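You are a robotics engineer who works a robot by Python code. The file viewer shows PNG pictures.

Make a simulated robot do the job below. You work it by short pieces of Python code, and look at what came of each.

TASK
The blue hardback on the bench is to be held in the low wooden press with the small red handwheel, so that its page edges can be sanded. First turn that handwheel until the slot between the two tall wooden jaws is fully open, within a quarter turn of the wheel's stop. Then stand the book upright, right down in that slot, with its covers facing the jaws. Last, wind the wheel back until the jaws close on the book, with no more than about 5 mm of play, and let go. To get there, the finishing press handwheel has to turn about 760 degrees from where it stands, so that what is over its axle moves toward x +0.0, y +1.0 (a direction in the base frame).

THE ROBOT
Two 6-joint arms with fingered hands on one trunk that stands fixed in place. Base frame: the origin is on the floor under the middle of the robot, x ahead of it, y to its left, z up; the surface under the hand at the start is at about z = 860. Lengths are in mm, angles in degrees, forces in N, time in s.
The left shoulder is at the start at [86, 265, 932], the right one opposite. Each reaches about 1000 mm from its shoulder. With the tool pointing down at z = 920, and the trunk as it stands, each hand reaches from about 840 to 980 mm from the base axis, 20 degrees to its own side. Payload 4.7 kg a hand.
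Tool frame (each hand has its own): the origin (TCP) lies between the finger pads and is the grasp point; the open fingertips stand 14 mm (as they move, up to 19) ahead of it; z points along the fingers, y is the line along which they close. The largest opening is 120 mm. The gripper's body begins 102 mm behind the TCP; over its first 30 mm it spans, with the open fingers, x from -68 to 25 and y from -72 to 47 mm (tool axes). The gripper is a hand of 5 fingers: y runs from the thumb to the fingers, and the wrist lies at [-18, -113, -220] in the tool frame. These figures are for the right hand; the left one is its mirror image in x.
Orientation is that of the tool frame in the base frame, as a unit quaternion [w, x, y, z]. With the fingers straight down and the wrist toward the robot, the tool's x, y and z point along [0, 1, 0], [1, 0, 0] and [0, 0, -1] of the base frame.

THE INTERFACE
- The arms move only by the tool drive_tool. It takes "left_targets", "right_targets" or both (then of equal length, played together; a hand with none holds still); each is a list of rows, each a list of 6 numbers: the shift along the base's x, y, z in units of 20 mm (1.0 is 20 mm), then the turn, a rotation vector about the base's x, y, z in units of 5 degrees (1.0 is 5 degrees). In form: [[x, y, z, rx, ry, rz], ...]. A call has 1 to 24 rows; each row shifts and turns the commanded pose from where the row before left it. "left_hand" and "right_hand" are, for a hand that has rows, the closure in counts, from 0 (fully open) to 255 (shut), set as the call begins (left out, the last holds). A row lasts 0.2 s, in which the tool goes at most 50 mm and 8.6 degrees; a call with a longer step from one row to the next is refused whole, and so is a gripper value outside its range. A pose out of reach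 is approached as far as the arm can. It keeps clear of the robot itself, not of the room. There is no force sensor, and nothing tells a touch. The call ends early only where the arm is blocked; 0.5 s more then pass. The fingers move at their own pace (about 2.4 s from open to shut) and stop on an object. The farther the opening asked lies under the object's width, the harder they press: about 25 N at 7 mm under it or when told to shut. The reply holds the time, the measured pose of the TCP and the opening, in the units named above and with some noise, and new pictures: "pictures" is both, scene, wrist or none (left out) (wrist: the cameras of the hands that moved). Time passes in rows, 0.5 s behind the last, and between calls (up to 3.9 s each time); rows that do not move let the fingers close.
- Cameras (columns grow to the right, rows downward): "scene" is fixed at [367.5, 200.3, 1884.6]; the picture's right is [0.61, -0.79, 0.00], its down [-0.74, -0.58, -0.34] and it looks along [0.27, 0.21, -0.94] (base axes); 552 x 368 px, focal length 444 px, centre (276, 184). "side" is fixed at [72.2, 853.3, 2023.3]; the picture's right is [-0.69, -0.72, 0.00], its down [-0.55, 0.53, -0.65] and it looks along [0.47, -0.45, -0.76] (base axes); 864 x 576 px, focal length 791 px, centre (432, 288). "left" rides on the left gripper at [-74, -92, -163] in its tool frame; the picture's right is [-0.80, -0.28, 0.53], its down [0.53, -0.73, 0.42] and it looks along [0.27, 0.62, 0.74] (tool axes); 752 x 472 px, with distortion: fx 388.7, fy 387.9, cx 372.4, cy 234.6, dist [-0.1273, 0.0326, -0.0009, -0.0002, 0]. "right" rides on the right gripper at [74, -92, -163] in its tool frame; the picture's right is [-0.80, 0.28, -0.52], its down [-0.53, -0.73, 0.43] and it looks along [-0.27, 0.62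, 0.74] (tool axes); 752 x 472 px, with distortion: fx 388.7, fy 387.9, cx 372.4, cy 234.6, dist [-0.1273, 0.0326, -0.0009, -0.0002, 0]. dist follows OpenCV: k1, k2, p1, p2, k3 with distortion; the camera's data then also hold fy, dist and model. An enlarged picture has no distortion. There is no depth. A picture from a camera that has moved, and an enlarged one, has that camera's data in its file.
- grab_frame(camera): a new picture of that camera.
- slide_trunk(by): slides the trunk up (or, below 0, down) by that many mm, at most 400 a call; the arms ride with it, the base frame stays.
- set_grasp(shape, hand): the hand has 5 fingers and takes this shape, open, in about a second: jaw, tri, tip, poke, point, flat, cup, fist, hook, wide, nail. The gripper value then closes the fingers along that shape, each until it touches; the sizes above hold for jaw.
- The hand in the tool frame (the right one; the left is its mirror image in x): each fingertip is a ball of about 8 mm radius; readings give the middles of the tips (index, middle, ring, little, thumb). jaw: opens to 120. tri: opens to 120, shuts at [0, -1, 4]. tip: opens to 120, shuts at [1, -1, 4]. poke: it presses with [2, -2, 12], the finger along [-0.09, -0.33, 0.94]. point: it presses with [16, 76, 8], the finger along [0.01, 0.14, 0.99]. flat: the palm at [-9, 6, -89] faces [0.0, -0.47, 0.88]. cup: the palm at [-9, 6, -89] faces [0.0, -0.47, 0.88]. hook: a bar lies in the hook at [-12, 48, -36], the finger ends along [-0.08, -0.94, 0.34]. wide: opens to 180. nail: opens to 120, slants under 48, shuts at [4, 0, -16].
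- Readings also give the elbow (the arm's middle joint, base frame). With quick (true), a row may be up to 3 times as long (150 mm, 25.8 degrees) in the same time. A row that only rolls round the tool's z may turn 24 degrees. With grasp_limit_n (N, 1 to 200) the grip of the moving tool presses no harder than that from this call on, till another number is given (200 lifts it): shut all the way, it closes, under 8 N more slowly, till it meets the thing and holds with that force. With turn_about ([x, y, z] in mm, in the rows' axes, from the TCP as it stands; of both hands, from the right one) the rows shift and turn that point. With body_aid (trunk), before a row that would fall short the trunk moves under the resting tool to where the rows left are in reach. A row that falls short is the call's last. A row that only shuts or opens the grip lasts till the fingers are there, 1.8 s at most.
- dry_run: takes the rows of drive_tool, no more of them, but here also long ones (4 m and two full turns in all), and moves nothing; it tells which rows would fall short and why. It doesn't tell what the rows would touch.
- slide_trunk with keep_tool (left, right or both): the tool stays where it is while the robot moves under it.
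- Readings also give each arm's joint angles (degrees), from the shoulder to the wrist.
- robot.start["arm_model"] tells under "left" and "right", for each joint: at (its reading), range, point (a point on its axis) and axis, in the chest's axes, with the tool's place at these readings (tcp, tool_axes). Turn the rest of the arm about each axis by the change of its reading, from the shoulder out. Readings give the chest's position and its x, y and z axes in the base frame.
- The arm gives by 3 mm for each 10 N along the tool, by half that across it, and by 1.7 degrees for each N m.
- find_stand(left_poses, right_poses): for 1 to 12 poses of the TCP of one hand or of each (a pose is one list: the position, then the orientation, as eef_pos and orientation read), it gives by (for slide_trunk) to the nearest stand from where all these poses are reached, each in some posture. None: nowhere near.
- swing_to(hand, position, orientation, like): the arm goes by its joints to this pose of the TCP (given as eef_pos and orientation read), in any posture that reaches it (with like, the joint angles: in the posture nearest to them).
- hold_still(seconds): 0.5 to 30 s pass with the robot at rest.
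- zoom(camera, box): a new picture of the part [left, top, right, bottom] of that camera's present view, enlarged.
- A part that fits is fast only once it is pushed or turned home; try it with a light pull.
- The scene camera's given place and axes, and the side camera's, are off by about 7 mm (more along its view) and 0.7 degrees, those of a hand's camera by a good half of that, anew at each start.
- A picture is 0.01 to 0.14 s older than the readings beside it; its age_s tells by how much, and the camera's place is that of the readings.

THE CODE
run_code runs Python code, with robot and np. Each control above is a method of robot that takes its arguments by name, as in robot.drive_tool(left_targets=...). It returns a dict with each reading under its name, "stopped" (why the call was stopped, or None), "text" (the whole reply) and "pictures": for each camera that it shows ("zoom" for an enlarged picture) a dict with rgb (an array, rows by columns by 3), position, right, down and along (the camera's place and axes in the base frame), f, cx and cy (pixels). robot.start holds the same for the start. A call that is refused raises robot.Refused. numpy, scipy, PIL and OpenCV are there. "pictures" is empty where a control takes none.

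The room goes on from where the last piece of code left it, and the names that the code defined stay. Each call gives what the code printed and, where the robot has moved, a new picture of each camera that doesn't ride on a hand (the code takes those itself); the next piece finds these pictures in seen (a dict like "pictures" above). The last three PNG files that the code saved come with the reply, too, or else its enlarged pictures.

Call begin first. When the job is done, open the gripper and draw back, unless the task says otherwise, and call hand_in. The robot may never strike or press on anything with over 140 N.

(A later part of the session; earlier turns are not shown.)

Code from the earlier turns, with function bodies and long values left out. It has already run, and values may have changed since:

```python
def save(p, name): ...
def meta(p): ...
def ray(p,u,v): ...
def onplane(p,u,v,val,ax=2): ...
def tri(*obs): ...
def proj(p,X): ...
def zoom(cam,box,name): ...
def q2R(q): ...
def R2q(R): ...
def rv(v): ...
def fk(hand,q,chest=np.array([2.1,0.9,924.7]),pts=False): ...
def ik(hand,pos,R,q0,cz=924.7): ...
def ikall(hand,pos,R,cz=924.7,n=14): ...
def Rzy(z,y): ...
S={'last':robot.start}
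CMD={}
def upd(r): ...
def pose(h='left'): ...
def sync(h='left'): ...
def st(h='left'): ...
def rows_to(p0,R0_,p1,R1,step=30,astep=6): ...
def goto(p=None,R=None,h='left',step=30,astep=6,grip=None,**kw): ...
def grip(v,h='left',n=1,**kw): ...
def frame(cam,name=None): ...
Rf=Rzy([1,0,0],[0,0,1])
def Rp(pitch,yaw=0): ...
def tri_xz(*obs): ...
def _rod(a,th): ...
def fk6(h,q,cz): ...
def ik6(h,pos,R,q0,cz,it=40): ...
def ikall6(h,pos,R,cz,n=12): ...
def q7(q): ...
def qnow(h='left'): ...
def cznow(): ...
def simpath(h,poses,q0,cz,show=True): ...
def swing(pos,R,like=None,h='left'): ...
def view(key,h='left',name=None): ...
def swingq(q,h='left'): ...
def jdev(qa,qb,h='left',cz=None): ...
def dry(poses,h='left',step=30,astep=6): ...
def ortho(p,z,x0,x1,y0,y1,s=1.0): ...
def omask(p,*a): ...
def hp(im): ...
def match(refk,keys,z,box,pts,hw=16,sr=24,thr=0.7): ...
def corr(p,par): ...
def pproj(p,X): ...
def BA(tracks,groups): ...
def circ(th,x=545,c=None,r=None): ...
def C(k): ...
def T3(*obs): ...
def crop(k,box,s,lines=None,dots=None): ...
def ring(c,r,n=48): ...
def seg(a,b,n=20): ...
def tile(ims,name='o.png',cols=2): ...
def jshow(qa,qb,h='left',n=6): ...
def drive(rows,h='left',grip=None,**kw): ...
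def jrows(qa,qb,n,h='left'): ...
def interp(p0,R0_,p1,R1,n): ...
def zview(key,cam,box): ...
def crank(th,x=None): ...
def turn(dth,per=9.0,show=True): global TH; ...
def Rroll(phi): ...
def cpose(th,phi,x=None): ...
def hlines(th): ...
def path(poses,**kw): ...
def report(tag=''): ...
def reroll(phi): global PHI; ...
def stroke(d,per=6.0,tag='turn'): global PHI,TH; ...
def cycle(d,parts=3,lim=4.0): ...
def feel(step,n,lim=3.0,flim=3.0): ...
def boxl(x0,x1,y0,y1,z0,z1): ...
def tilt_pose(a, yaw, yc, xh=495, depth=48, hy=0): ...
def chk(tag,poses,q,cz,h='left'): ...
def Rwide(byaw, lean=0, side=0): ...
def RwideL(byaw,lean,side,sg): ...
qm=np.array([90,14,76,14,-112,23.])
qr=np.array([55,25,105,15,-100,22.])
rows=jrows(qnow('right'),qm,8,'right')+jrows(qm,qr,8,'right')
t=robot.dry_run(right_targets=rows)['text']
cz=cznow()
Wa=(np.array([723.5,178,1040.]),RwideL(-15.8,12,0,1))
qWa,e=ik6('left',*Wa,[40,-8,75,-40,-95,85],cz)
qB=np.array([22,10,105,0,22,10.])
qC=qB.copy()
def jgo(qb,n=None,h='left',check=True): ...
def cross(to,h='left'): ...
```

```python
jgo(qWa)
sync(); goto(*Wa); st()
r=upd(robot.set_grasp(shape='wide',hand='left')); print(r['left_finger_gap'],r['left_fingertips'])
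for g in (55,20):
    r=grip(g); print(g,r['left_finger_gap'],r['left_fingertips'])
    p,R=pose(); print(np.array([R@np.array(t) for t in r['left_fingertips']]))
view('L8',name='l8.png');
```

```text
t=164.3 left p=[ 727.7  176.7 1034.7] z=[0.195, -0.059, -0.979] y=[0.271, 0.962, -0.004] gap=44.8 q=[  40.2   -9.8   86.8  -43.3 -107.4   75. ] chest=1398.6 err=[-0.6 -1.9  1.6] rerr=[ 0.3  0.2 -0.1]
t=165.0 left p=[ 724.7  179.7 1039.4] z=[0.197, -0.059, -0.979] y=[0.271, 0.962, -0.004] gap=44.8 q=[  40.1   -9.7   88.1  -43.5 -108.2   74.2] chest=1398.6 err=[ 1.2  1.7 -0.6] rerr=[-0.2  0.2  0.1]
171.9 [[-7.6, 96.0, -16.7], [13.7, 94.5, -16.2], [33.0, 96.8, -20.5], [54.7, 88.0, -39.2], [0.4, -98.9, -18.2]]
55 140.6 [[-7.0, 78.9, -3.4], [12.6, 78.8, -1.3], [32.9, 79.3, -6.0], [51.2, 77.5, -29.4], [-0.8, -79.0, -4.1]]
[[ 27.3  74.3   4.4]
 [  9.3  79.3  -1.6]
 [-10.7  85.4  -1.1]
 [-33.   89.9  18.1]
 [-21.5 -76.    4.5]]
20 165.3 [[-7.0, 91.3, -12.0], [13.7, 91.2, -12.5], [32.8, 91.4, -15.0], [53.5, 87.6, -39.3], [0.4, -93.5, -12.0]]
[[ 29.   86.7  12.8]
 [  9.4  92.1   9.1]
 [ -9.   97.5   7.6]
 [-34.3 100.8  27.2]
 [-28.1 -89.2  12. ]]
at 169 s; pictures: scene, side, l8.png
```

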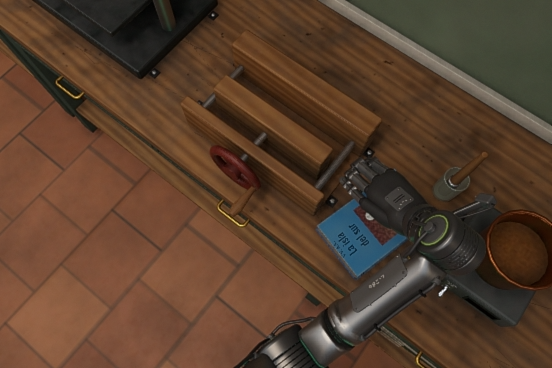

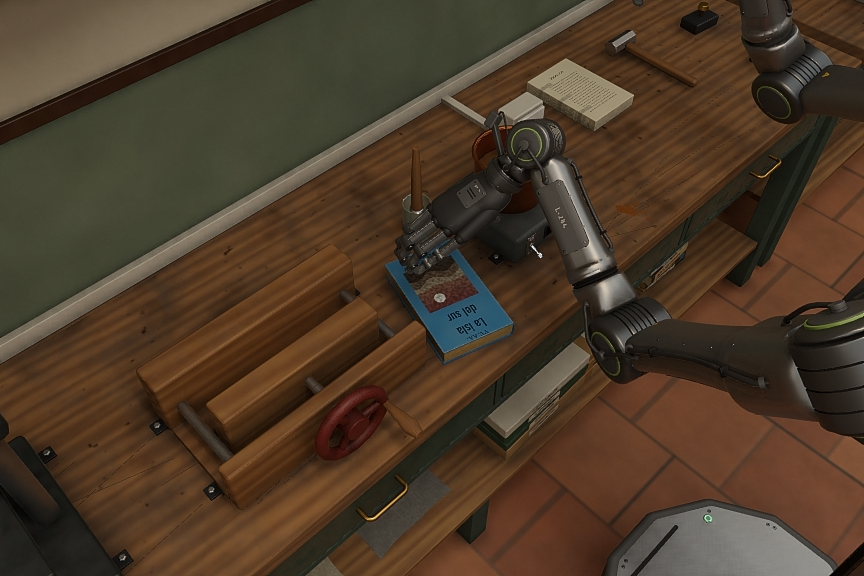

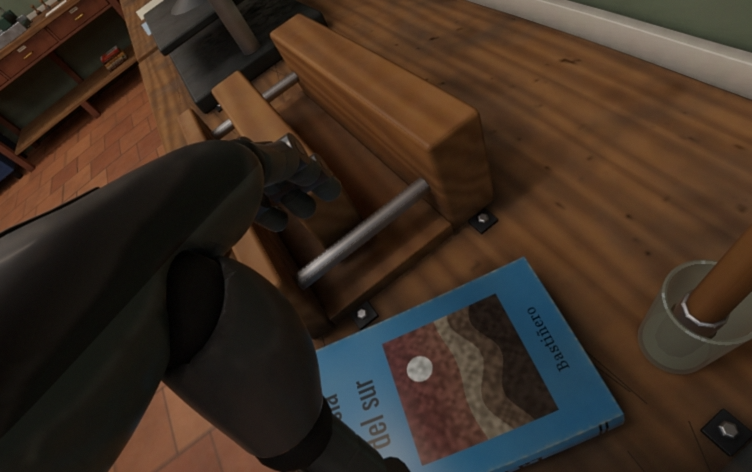

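```python
def bookR(yaw,tilt=0): return rv([0,0,yaw])@rv([0,tilt,0])
BL,BW,BT=235.,142.,34.
def booklines(c,R):
    P=lambda a,b,d: c+R@np.array([a*BL/2,b*BW/2,d*BT/2])
    L=[]
    for s in(-1,1):
        for t in(-1,1): L+=[seg(P(-1,s,t),P(1,s,t)),seg(P(s,-1,t),P(s,1,t)),seg(P(s,t,-1),P(s,t,1))]
    return L
bc=np.array([723.5,178.2,877.3]); byaw=-15.8
tile([crop('L8',[250,150,752,472],2,booklines(bc,bookR(byaw)))],cols=1)
GOFF=np.array([12,-2,-2.0])
Wb=(bc+bookR(byaw)@GOFF,RwideL(byaw,12,0,1))
yaw2=-22; bc2=np.array([596,188,877.3]); Wc=(bc2+bookR(yaw2)@GOFF+[0,0,1.5],RwideL(yaw2,12,0,1))
q=chk('down',interp(*CMD['left'],*Wb,5),qnow(),cznow()); q=chk('slide',interp(*Wb,*Wc,5),q,cznow())
q=chk('up',interp(*Wc,Wc[0]+[20,0,70],Wc[1],5),q,cznow())
dry([Wb,Wc])
```

```text
down       end [ 35. -10.  66. -42. -87.  90.] marg [101.  13.  60. 121.  11.  82.] min|q5| 87 e 0 dq 5
slide      end [ 13. -19.  96. -50. -85.  70.] marg [ 79.   4.  48. 114.  27.  86.] min|q5| 85 e 0 dq 7
up         end [ 20. -18. 101. -49. -94.  65.] marg [ 80.   4.  43. 114.  21. 103.] min|q5| 87 e 0 dq 2
left hand would fall short: row 7, 8, 9, 10, 11 (row 7: the arm would meet the robot's body; short by 11.0 mm and 1.0 degrees; no clear posture reaches the last pose from here; it does with the tool turned by [-27.0, 11.0, -6.0] degrees about the base axes; with body_aid the robot looks for a place from which the rows are in reach)
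at 169 s; pictures: scene, side, o.png
```

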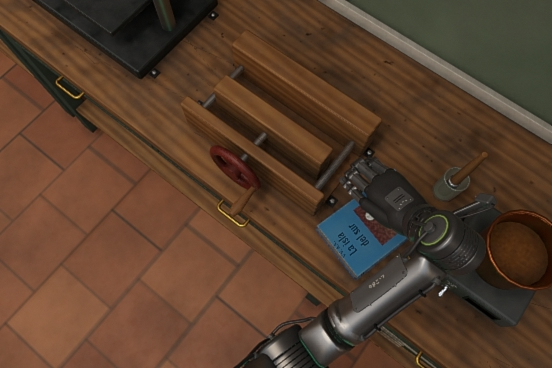

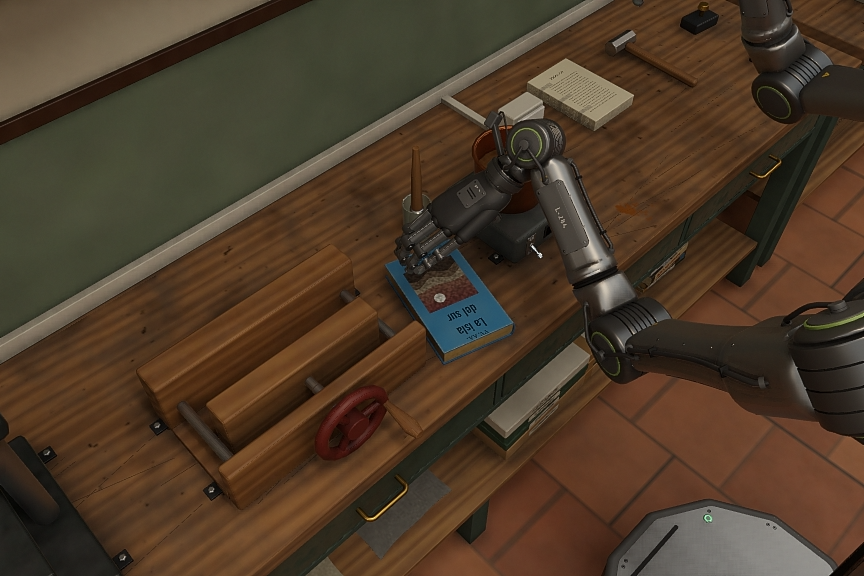

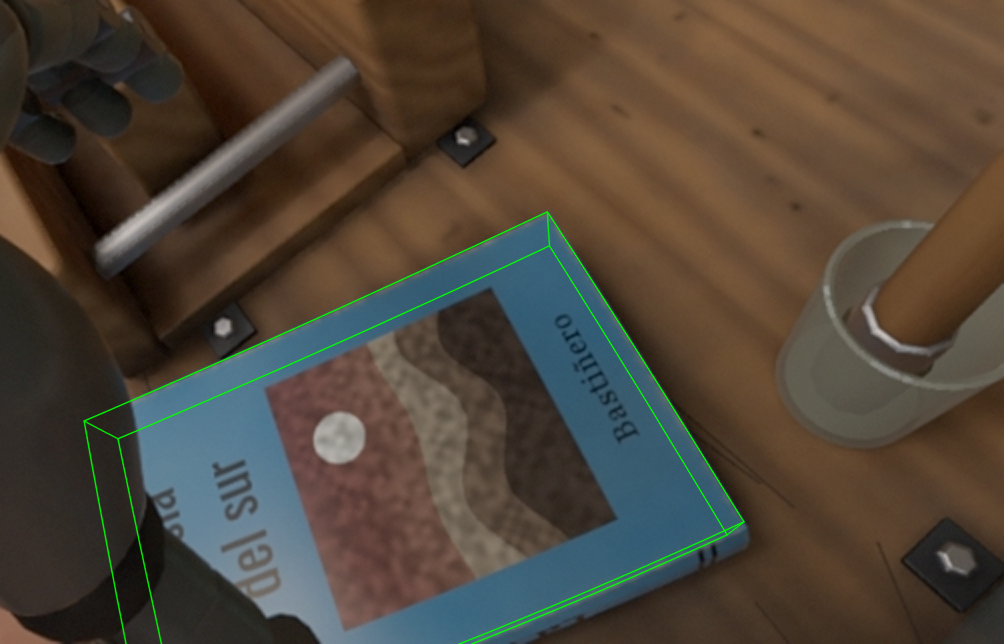

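```python
def drytxt(poses,h='left',step=45,astep=8):
    p,R=CMD[h]; rows=[]
    for p1,R1 in poses:
        rows+=rows_to(p,R,p1,R1,step,astep); p,R=np.array(p1,float),R1
    return len(rows),robot.dry_run(**{h+'_targets':rows[:24]})['text'].split('\n')[0][:170]
for dz in (-60,100,200):
  for du in (12,70):
    for lean in (12,):
        g=np.array([du,-2,-2.+dz]); a=(bc+bookR(byaw)@g,RwideL(byaw,lean,0,1))
        for yw,c2 in ((-22,bc2),(-10,np.array([600,200,877.3]))):
            b=(c2+bookR(yw)@g,RwideL(yw,lean,0,1)); q,e=ik6('left',*b,[13,-19,96,-50,-85,70],cznow())
            print(dz,du,yw,np.round(q),round(e),drytxt([a,b]))
```

```text
-60 12 -22 [ 12. -18.  87. -49. -78.  77.] 0 (9, "left hand would fall short: row 7, 8, 9 (row 7: the arm would meet the robot's body; short by 20.0 mm and 1.0 degrees; no clear posture reaches the last pose from here; i")
-60 12 -10 [ 16. -16.  83. -51. -85.  90.] 0 (9, "left hand would fall short: row 7, 8, 9 (row 7: the arm would meet the robot's body; short by 16.0 mm and 1.0 degrees; no clear posture reaches the last pose from here; i")
-60 70 -22 [ 21. -15.  76. -48. -78.  84.] 0 (9, "left hand would fall short: row 8, 9 (row 8: the arm would meet the robot's body; short by 22.0 mm and 1.0 degrees; no clear posture reaches the last pose from here; it d")
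-60 70 -10 [ 25. -13.  70. -48. -85.  96.] 0 (9, "left hand would fall short: row 9 (row 9: the arm would meet the robot's body; short by 42.0 mm and 2.0 degrees; no clear posture reaches the last pose from here; it does")
100 12 -22 [ 19. -21. 107. -52. -97.  60.] 0 (5, "left hand would fall short: row 3, 4, 5 (row 3: the arm would meet the robot's body; short by 25.0 mm and 1.0 degrees; no clear posture reaches the last pose from here; i")
100 12 -10 [  22.  -19.  103.  -55. -103.   72.] 0 (5, "left hand would fall short: row 3, 4, 5 (row 3: the arm would meet the robot's body; short by 20.0 mm and 1.0 degrees; no clear posture reaches the last pose from here; w")
100 70 -22 [ 27. -18.  96. -49. -98.  67.] 0 (6, "left hand would fall short: row 5, 6 (row 5: the arm would meet the robot's body; short by 22.0 mm and 1.0 degrees; no clear posture reaches the last pose from here; it d")
100 70 -10 [  30.  -14.   91.  -50. -104.   79.] 0 (6, "left hand would fall short: row 6 (row 6: the arm would meet the robot's body; short by 42.0 mm and 2.0 degrees; no clear posture reaches the last pose from here; it does")
200 12 -22 [  29.  -20.  114.  -55. -110.   51.] 0 (4, "left hand would fall short: row 3, 4 (row 3: the arm would meet the robot's body; short by 38.0 mm and 2.0 degrees; no clear posture reaches the last pose from here; it d")
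200 12 -10 [  31.  -17.  110.  -59. -115.   62.] 4 (4, "left hand would fall short: row 3, 4 (row 3: the arm would meet the robot's body; short by 29.0 mm and 1.0 degrees; no clear posture reaches the last pose from here; it d")
200 70 -22 [  35.  -17.  103.  -51. -110.   59.] 0 (5, "left hand would fall short: row 5 (row 5: the arm would meet the robot's body; short by 42.0 mm and 2.0 degrees; no clear posture reaches the last pose from here; it does")
200 70 -10 [  38.  -13.   98.  -52. -115.   70.] 6 (5, "left hand would fall short: row 5 (row 5: the arm would meet the robot's body; short by 11.0 mm and 1.0 degrees; no clear posture reaches the last pose from here; it does")
at 169 s; pictures: scene, side
```

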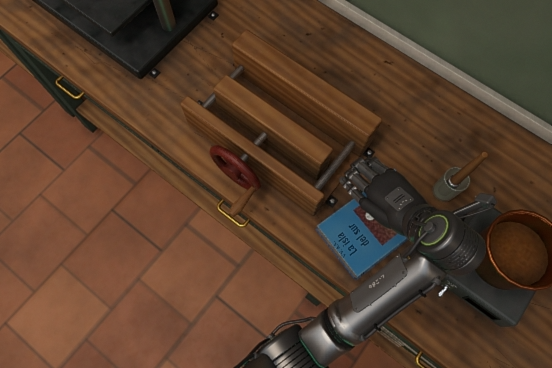

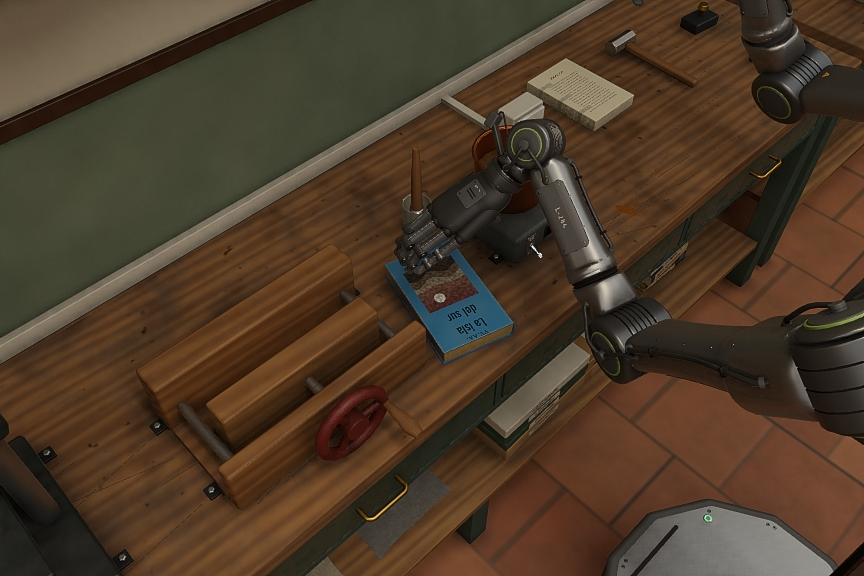

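```python
r=upd(robot.set_grasp(shape='hook',hand='left')); print(r['left_finger_gap'],r['left_fingertips'])
Ha=(np.array([780,165,1040.]),Rp(72,-15.8))
chk('toHa',interp(*CMD['left'],*Ha,10),qnow(),cznow())
if dry([Ha]):
    goto(*Ha); st()
    for g in (0,80,160,0):
        r=grip(g); p,R=pose(); print(g,r['left_finger_gap'],r['left_fingertips']); print(np.array([rv([0,0,15.8])@R@np.array(t) for t in r['left_fingertips']]).round(0).tolist())
    view('L9',name='l9.png'); z=zoom('side',[330,130,540,290],'b.png')
```

```text
40.2 [[-9.8, 42.2, -18.1], [12.7, 44.7, -11.2], [34.8, 40.0, -16.6], [56.5, 29.7, -35.5], [-57.5, 60.1, -50.9]]
toHa       end [ 32.   5.  94.  13. -70.  -4.] marg [ 97.  13.  46. 121.  13. 105.] min|q5| 70 e 0 dq 9
every row is in reach
t=174.6 left p=[ 779.7  167.5 1039.9] z=[0.295, -0.079, -0.952] y=[0.916, -0.26, 0.305] gap=40.2 q=[ 31.9   5.5  95.3  12.5 -70.6  -4.1] chest=1400.3 err=[-0.3  2.5 -0.1] rerr=[0.3 0.1 0. ]
0 40.2 [[-9.7, 40.4, -19.1], [12.3, 43.7, -13.2], [34.2, 36.3, -19.9], [56.6, 25.2, -36.2], [-59.2, 57.7, -51.0]]
[[33.0, -10.0, 30.0], [38.0, 12.0, 26.0], [28.0, 34.0, 30.0], [13.0, 56.0, 42.0], [39.0, -59.0, 66.0]]
80 27.6 [[-8.9, 20.6, -31.0], [11.5, 23.9, -23.8], [32.9, 16.6, -31.0], [54.3, 10.0, -47.5], [-59.2, 57.7, -51.0]]
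[[10.0, -9.0, 36.0], [15.0, 11.0, 30.0], [6.0, 33.0, 35.0], [-5.0, 54.0, 49.0], [39.0, -59.0, 66.0]]
160 15.1 [[-8.7, 10.8, -45.4], [11.7, 11.2, -40.5], [32.0, 7.2, -46.3], [53.5, 1.8, -60.0], [-59.2, 57.7, -51.0]]
[[-4.0, -9.0, 46.0], [-2.0, 12.0, 42.0], [-7.0, 32.0, 46.0], [-17.0, 53.0, 58.0], [39.0, -59.0, 66.0]]
0 39.6 [[-9.0, 39.0, -18.6], [12.8, 43.6, -11.8], [33.1, 37.6, -19.5], [54.4, 25.0, -36.4], [-59.2, 57.7, -51.0]]
[[31.0, -9.0, 30.0], [38.0, 13.0, 25.0], [30.0, 33.0, 30.0], [13.0, 54.0, 43.0], [39.0, -60.0, 66.0]]
at 178 s; pictures: scene, side, l9.png, b.png
```

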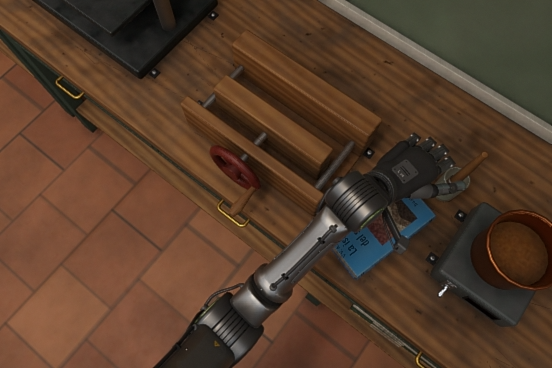

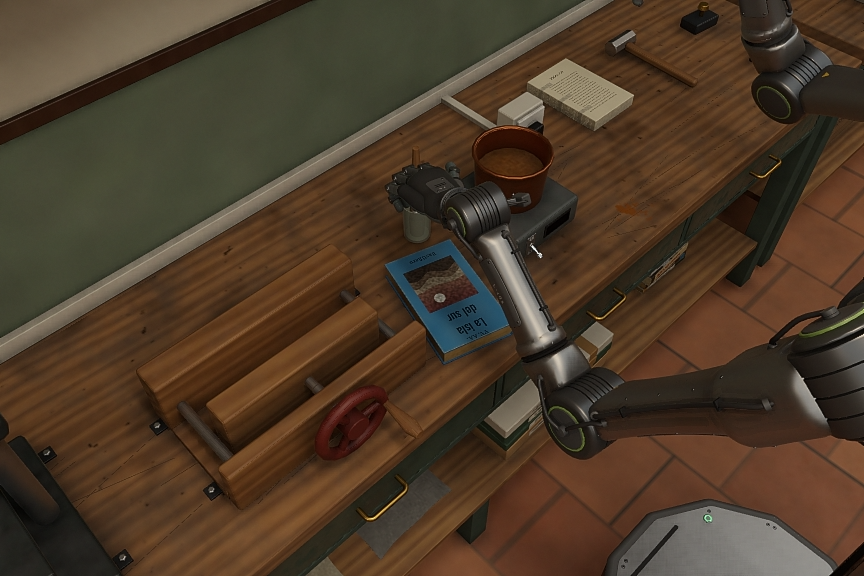

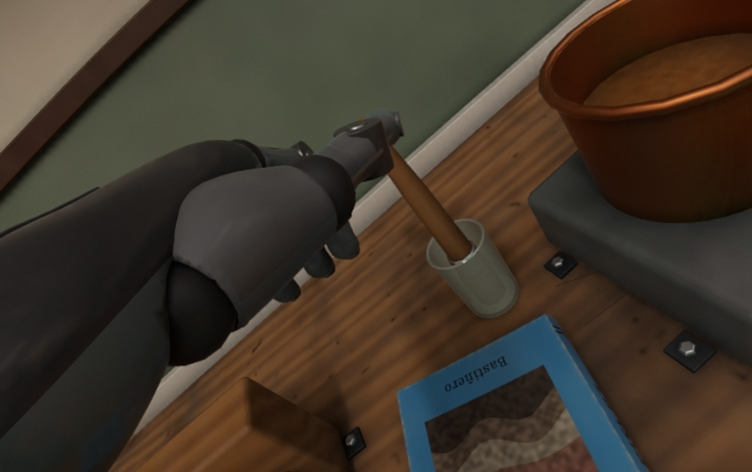

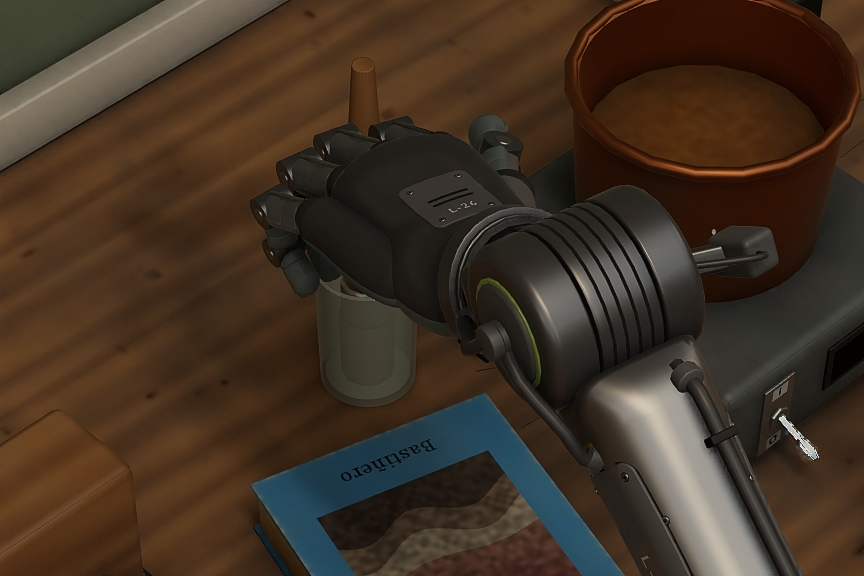

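```python
r=upd(robot.set_grasp(shape='poke',hand='left')); p,R=pose(); print(r['left_finger_gap'],r['left_fingertips']); print(np.array([rv([0,0,15.8])@R@np.array(t) for t in r['left_fingertips']]).round(0).tolist())
print('jar base',onplane(C('L9'),494,300,862),onplane(C('L8'),676,345,862),'rim',onplane(C('L9'),457,247,953))
for uv in [(427,255),(484,228),(437,270),(470,220)]: print(onplane(C('L9'),*uv,953))
view('L10',name='l9.png'); z=zoom('scene',[330,110,510,250],'b.png')
```

```text
0.0 [[-2.0, 4.6, 5.3], [11.5, -4.0, -53.0], [29.9, -8.7, -59.1], [45.9, -10.4, -67.6], [-12.7, 0.9, -44.6]]
[[6.0, -2.0, -4.0], [-20.0, 11.0, 49.0], [-26.0, 30.0, 54.0], [-31.0, 46.0, 61.0], [-13.0, -13.0, 43.0]]
jar base [892.9  94.3 862. ] [894.8  84.6 862. ] rim [884.   92.9 953. ]
[903.  115.6 953. ]
[878.9  66.  953. ]
[879.1 118.5 953. ]
[899.2  67.2 953. ]
at 180 s; pictures: scene, side, l9.png, b.png
```

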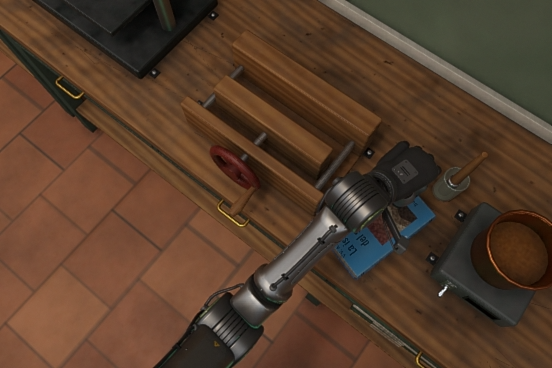

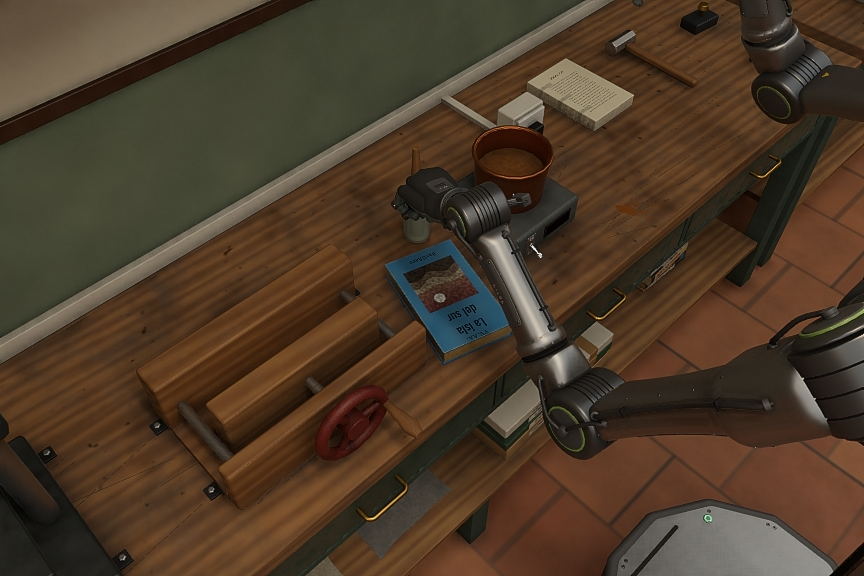

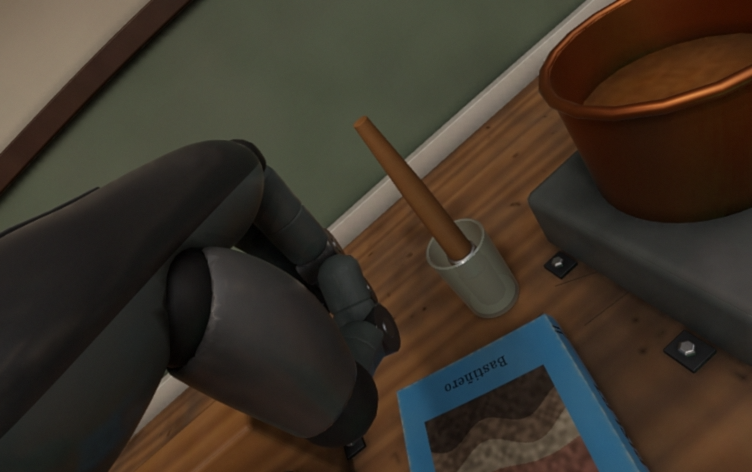

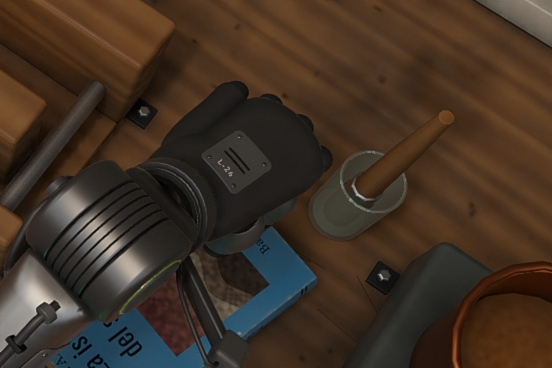

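```python
Rk=Rp(72,-15.8); TIP=np.array([-2,4.6,5.3])
tip0=bc+bookR(byaw)@np.array([117.5+16,18,0]); tip0[2]=877
dvec=-(bookR(byaw)@np.array([117.5,18,0])); dvec/=np.linalg.norm(dvec); print(tip0,dvec.round(3).tolist())
pk=lambda t:(np.array(t)-Rk@TIP,Rk)
sync()
if dry([pk(tip0+[-8,12,110]),pk(tip0+[0,0,40]),pk(tip0),pk(tip0+dvec*135)]):
    goto(*pk(tip0+[-8,12,110])); goto(*pk(tip0+[0,0,40]),step=15); st()
    zview('K1','left',[300,200,600,460])
    goto(*pk(tip0),step=8); st()
    zview('K2','left',[300,200,600,460])
    goto(*pk(tip0+dvec*63),step=5); st(); print(S['last']['left_fingertips'][0])
    zview('K3','left',[300,200,600,460]); zview('K4','side',[360,220,570,400])
    Lb=booklines(bc+dvec*55,bookR(byaw))
    tile([crop('K1',[0,0,752,472],1,booklines(bc,bookR(byaw))),crop('K2',[0,0,752,472],1),crop('K3',[0,0,752,472],1,Lb),crop('K4',[0,0,864,576],.85,Lb)])
```

```text
[856.9 159.2 877. ] [-0.992, 0.123, -0.0]
every row is in reach
t=182.6 left p=[851.9 165.2 918.9] z=[0.295, -0.086, -0.951] y=[0.916, -0.259, 0.308] gap=0.0 q=[ 36.5   5.2  64.8  16.2 -45.  -10.3] chest=1400.3 err=[ 0.3  2.5 -1.7] rerr=[-0.1  0.1 -0. ]
t=184.3 left p=[851.4 162.9 881.2] z=[0.295, -0.086, -0.951] y=[0.916, -0.259, 0.308] gap=0.0 q=[ 36.7   4.6  57.9  17.7 -38.5 -12.9] chest=1399.2 err=[-0.2  0.2  0.6] rerr=[-0.1  0.1 -0. ]
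t=187.4 left p=[791.8 169.4 882.1] z=[0.298, -0.086, -0.951] y=[0.915, -0.258, 0.31] gap=0.0 q=[ 27.    3.3  74.7  14.9 -45.8 -11.9] chest=1398.6 err=[ 2.7 -1.1  1.5] rerr=[-0.1 -0.  -0. ]
[-3.1, 1.0, 3.8]
at 187 s; pictures: scene, side, o.png
```

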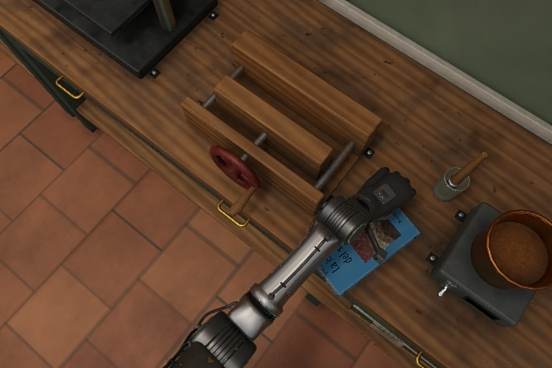

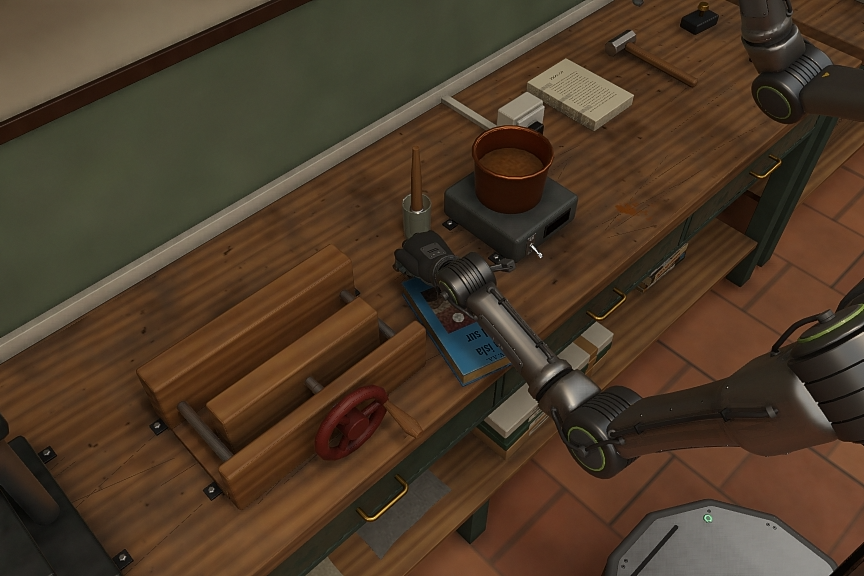

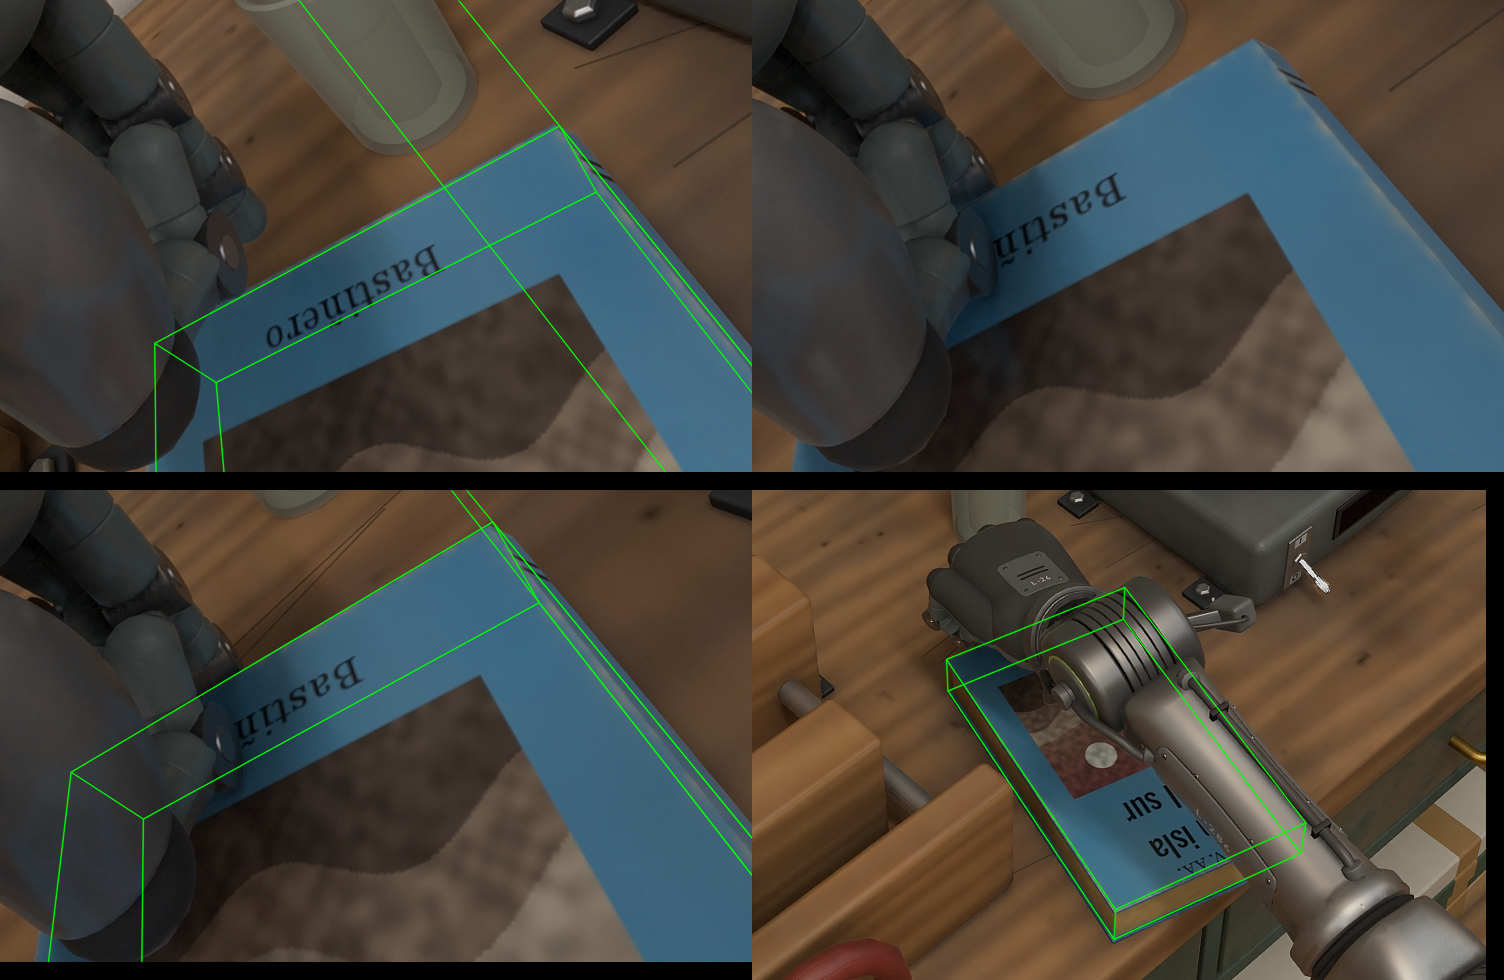

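```python
goto(*pk(tip0+dvec*129),step=5); st(); print(S['last']['left_fingertips'][0])
goto(*pk(tip0+dvec*117),step=6)
goto(*pk(tip0+dvec*117+[0,0,130]),step=20); st()
bc2=bc+dvec*123
view('K5'); zview('K6','side',[360,240,600,440]); zview('K7','scene',[250,170,460,340])
Lb=booklines(bc2,bookR(byaw))
tile([crop('K5',[0,0,752,472],1,Lb),crop('K6',[0,0,864,576],.85,Lb),crop('K7',[0,0,552,368],1.3,Lb)])
```

```text
t=190.6 left p=[725.4 177.9 882.7] z=[0.298, -0.087, -0.951] y=[0.914, -0.26, 0.311] gap=0.0 q=[ 17.9   2.1  88.7  14.  -51.4 -12.9] chest=1398.6 err=[ 1.8 -0.8  2.1] rerr=[-0.1 -0.1 -0.1]
[-3.1, 1.0, 3.8]
t=193.7 left p=[ 734.4  175.4 1009.9] z=[0.294, -0.087, -0.952] y=[0.916, -0.259, 0.307] gap=0.0 q=[ 24.7   4.5 101.7  12.7 -70.3  -5.6] chest=1399.2 err=[-1.1 -1.8 -0.7] rerr=[-0.2  0.2 -0. ]
at 194 s; pictures: scene, side, o.png
```

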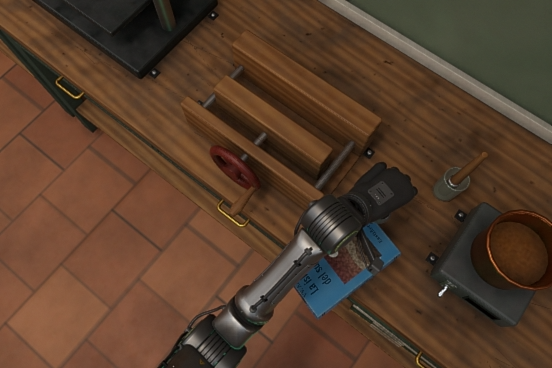

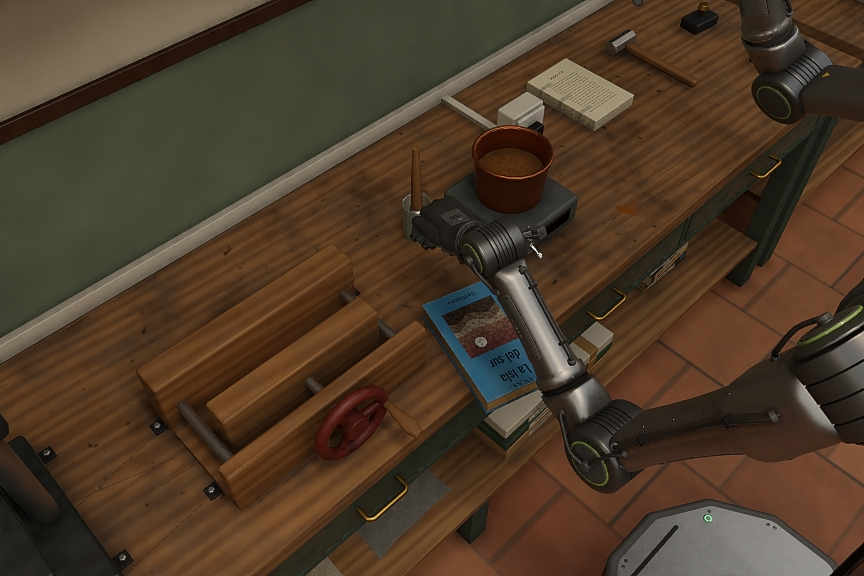

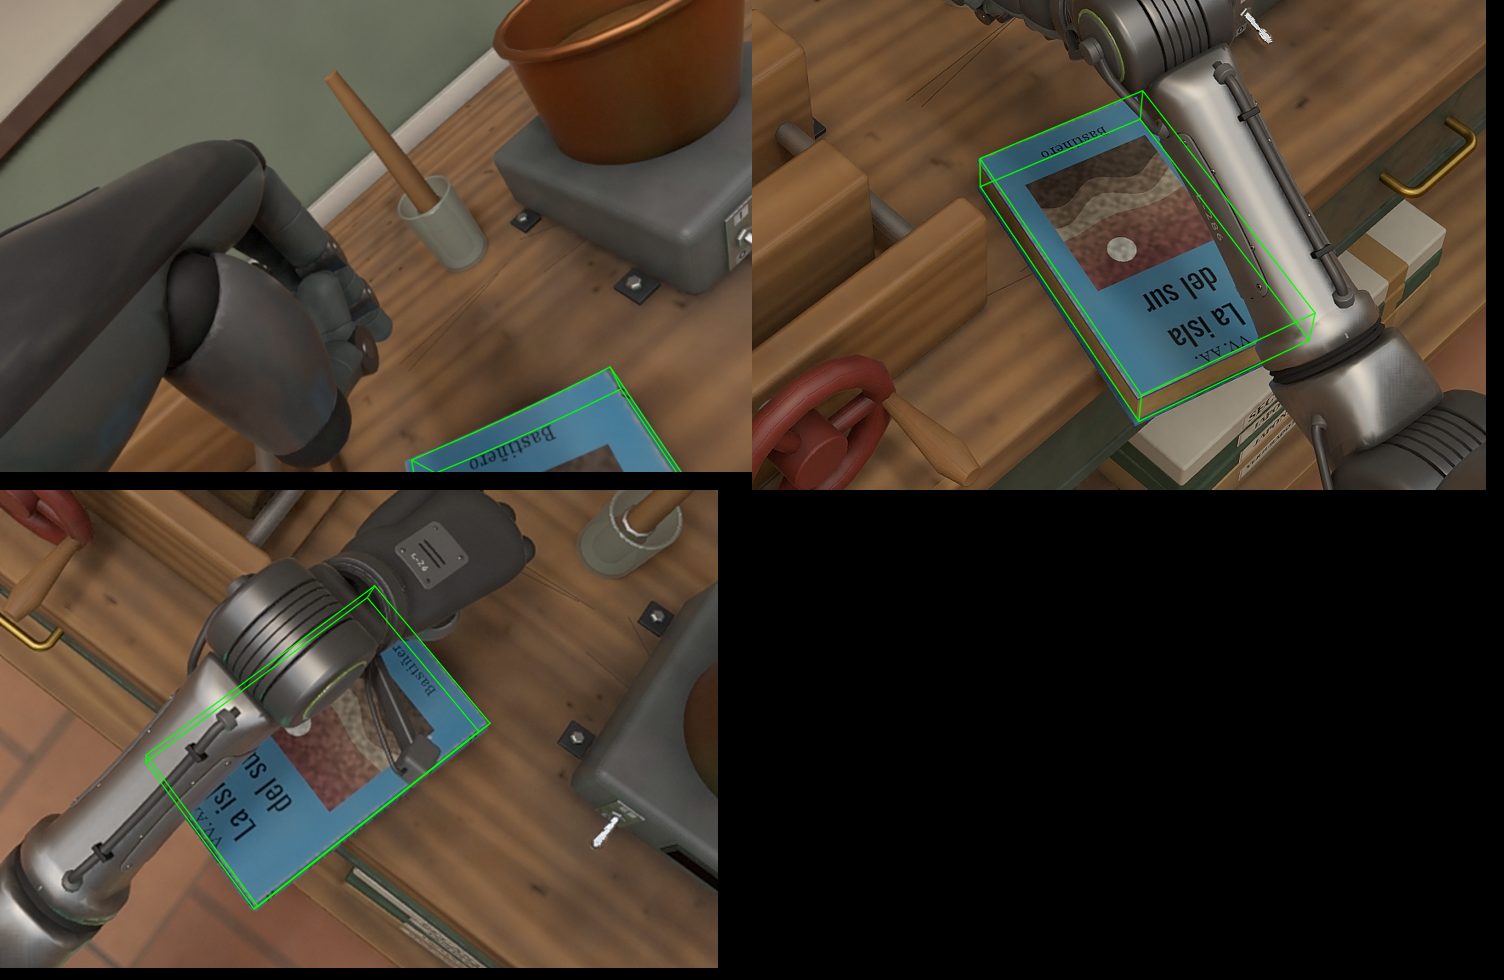

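```python
def grip_pose(a,hy,back=0,up=0,depth=52,wo=-8):
    Rz=bookR(byaw); piv=bc2+Rz@np.array([BL/2,0,-BT/2]); Rb=bookR(byaw,a); R=Rb@rv([0,0,hy])@Rf
    return piv+Rb@np.array([-BL+depth,wo,BT/2])-back*R[:,2]+[0,0,up],R
for cz in (1250,1300,1350):
    for hy in (-8,-15,-22):
        end=grip_pose(90,hy); q90=ik6('left',*end,[45,14,91,30,-94,15],cz)[0]; print(cz,hy,'q90',np.round(q90))
        q=chk('  tilt',[grip_pose(a,hy) for a in range(87,-1,-3)],q90,cz)
        chk('  back',[grip_pose(0,hy,b) for b in (30,60,90)]+[grip_pose(0,hy,90,u) for u in (40,80,120)],q,cz)
```

```text
1250 -8 q90 [  50.   12.   98.   26. -107.   12.]
  tilt     end [ -11.    3.   95.  155.  -49. -144.] marg [53. 26. 10.  9.  9. 28.] min|q5| 22 e 0 dq 18
  back     end [ -22.   10.  123.  155.  -34. -133.] marg [44. 27. 21.  5. 62. 29.] min|q5| 34 e 0 dq 8
1250 -15 q90 [  49.   15.   97.   34. -103.   17.]
  tilt     end [  -9.    6.   93.  153.  -53. -137.] marg [55. 29. 12. 11. 13. 35.] min|q5| 25 e 0 dq 16
  back     end [ -19.   17.  120.  158.  -37. -130.] marg [46. 31. 24.  5. 59. 34.] min|q5| 37 e 0 dq 8
1250 -22 q90 [ 48.  18.  95.  42. -99.  21.]
  tilt     end [  -7.    9.   90.  152.  -57. -130.] marg [57. 32. 16. 12. 17. 42.] min|q5| 28 e 0 dq 14
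  back     end [ -16.   22.  116.  161.  -41. -125.] marg [49. 34. 28.  3. 55. 40.] min|q5| 41 e 0 dq 8
1300 -8 q90 [  45.   10.   98.   23. -102.    9.]
  tilt     end [  -9.    3.   84.  158.  -57. -149.] marg [53. 26. 14.  6. 14. 23.] min|q5| 23 e 0 dq 17
  back     end [ -22.    8.  114.  157.  -42. -138.] marg [44. 27. 30.  3. 54. 24.] min|q5| 42 e 0 dq 8
1300 -15 q90 [ 44.  13.  96.  32. -99.  14.]
  tilt     end [  -7.    6.   82.  156.  -60. -142.] marg [55. 29. 17.  8. 17. 30.] min|q5| 26 e 0 dq 15
  back     end [ -20.   14.  112.  159.  -45. -133.] marg [46. 30. 32.  4. 51. 31.] min|q5| 45 e 0 dq 8
1300 -22 q90 [ 43.  16.  94.  40. -95.  17.]
  tilt     end [  -5.    9.   79.  154.  -65. -136.] marg [57. 32. 21. 10. 21. 36.] min|q5| 30 e 0 dq 13
  back     end [ -16.   19.  108.  160.  -49. -128.] marg [50. 33. 36.  4. 47. 37.] min|q5| 49 e 0 dq 9
1350 -8 q90 [ 41.   8.  96.  21. -97.   6.]
  tilt     end [  -6.    3.   72.  160.  -66. -153.] marg [53. 26. 20.  4. 19. 19.] min|q5| 24 e 0 dq 16
  back     end [ -22.    7.  105.  158.  -50. -142.] marg [44. 27. 39.  2. 46. 20.] min|q5| 50 e 0 dq 10
1350 -15 q90 [ 40.  11.  94.  29. -94.  10.]
  tilt     end [  -4.    6.   70.  158.  -69. -146.] marg [55. 29. 22.  6. 22. 26.] min|q5| 27 e 0 dq 14
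  back     end [ -19.   12.  102.  159.  -53. -136.] marg [47. 30. 42.  3. 43. 26.] min|q5| 53 e 0 dq 10
1350 -22 q90 [ 40.  14.  92.  38. -91.  13.]
  tilt     end [  -2.    8.   67.  155.  -73. -141.] marg [58. 31. 26.  9. 26. 31.] min|q5| 31 e 0 dq 12
  back     end [ -16.   17.   99.  159.  -57. -131.] marg [50. 33. 45.  5. 39. 32.] min|q5| 57 e 0 dq 10
at 194 s; pictures: none, as the robot has not moved
```

```python
r=upd(robot.slide_trunk(by=-99,keep_tool='left')); sync('left'); sync('right'); st()
r=upd(robot.set_grasp(shape='jaw',hand='left')); r=grip(105); print(r['left_finger_gap'],r['left_fingertips'])
HY=-18
Rg=lambda a: grip_pose(a,HY)[1]
route=[(np.array([700,195,1040.]),Rg(68)),(np.array([620,225,1010.]),Rg(48)),(np.array([530,245,975.]),Rg(30)),(np.array([462,252,925.]),Rg(14)),grip_pose(0,HY,90)]
q=qnow(); prev=CMD['left']
for w in route:
    q=chk('leg',interp(*prev,*w,8),q,cznow()); prev=w
print(route[-1][0]); print(drytxt(route,step=45,astep=6))
```

```text
t=195.9 left p=[ 734.7  175.5 1010.4] z=[0.297, -0.088, -0.951] y=[0.915, -0.26, 0.309] gap=0.0 q=[ 32.4   7.9 108.9  14.3 -84.    0.2] chest=1302.3 err=[0. 0. 0.] rerr=[0. 0. 0.]
69.9 [[-7.1, 42.8, 4.9], [13.7, 44.0, 5.1], [32.2, 44.9, -0.1], [50.6, 46.9, -13.8], [0.7, -44.2, 4.2]]
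leg        end [ 28.  21. 111.  41. -75.  11.] marg [ 94.  32.  33. 123.  32. 161.] min|q5| 75 e 0 dq 3
leg        end [  7.  24. 122.  47. -46.  -1.] marg [ 73.  44.  22. 117.  43. 162.] min|q5| 46 e 0 dq 4
leg        end [-12.  22. 121.  92. -24. -55.] marg [ 54.  45.  21.  72.  72. 117.] min|q5| 24 e 0 dq 12
leg        end [ -21.   16.  108.  147.  -41. -120.] marg [45. 39. 24. 17. 74. 52.] min|q5| 24 e 0 dq 12
leg        end [ -15.   12.   86.  160.  -66. -139.] marg [46. 35. 39.  4. 49. 33.] min|q5| 44 e 0 dq 3
[461.4 253.6 877.3]
(17, 'every row is in reach')
at 199 s; pictures: scene, side
```

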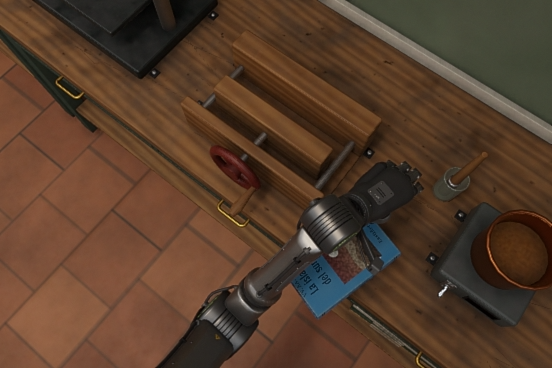

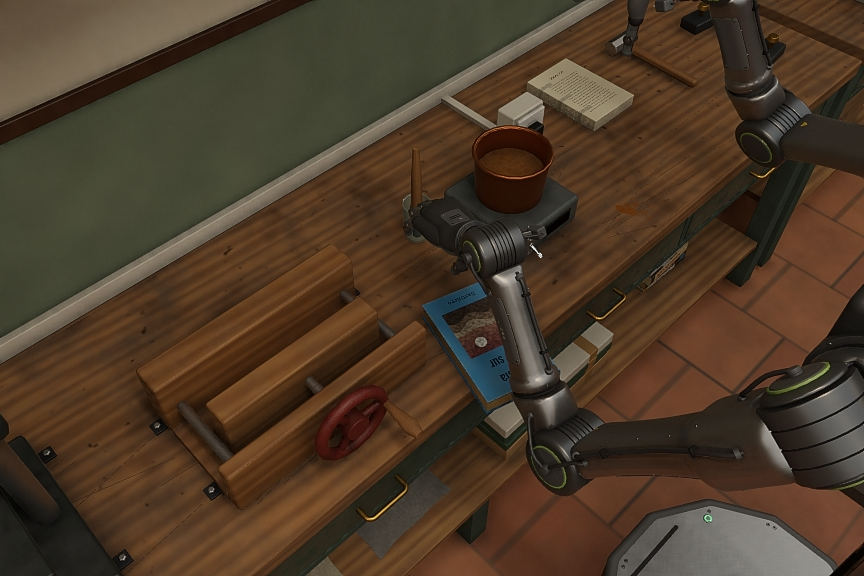

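```python
for w in route:
    goto(*w,step=20,astep=2.5); st()
view('P0'); zview('P1','side',[380,260,620,460]); zview('P2','scene',[230,190,440,360])
Lb=booklines(bc2,bookR(byaw))
tile([crop('P0',[0,0,752,472],1,Lb),crop('P1',[0,0,864,576],.85,Lb),crop('P2',[0,0,552,368],1.3,Lb)])
```

```text
t=200.9 left p=[ 700.6  196.  1040.8] z=[0.255, -0.393, -0.884] y=[0.893, -0.255, 0.37] gap=69.9 q=[ 28.4  21.6 112.2  40.8 -75.9  11.8] chest=1300.6 err=[0.6 1.  0.8] rerr=[ 0.1  0.2 -0.1]
t=203.1 left p=[ 619.3  227.9 1006.8] z=[0.525, -0.47, -0.71] y=[0.719, -0.201, 0.665] gap=69.9 q=[  6.7  24.2 122.9  46.9 -46.7  -0.2] chest=1302.0 err=[-0.7  2.9 -3.2] rerr=[-0.   0.3  0.1]
t=205.3 left p=[530.5 246.4 975.3] z=[0.709, -0.52, -0.477] y=[0.483, -0.135, 0.865] gap=69.9 q=[-12.2  21.9 121.8  91.2 -23.1 -54.3] chest=1301.1 err=[0.5 1.4 0.3] rerr=[0.  0.1 0.2]
t=207.2 left p=[461.2 253.2 923. ] z=[0.804, -0.546, -0.236] y=[0.239, -0.068, 0.969] gap=69.9 q=[ -20.9   16.2  108.5  147.4  -40.5 -120.2] chest=1301.6 err=[-0.8  1.2 -2. ] rerr=[0.2 0.3 0.2]
t=209.6 left p=[461.  257.1 876.2] z=[0.833, -0.553, -0.006] y=[0.006, -0.002, 1.0] gap=69.9 q=[ -15.2   12.7   87.3  159.9  -65.2 -138.8] chest=1301.6 err=[-0.4  3.5 -1.1] rerr=[0.1 0.3 0.2]
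at 210 s; pictures: scene, side, o.png
```

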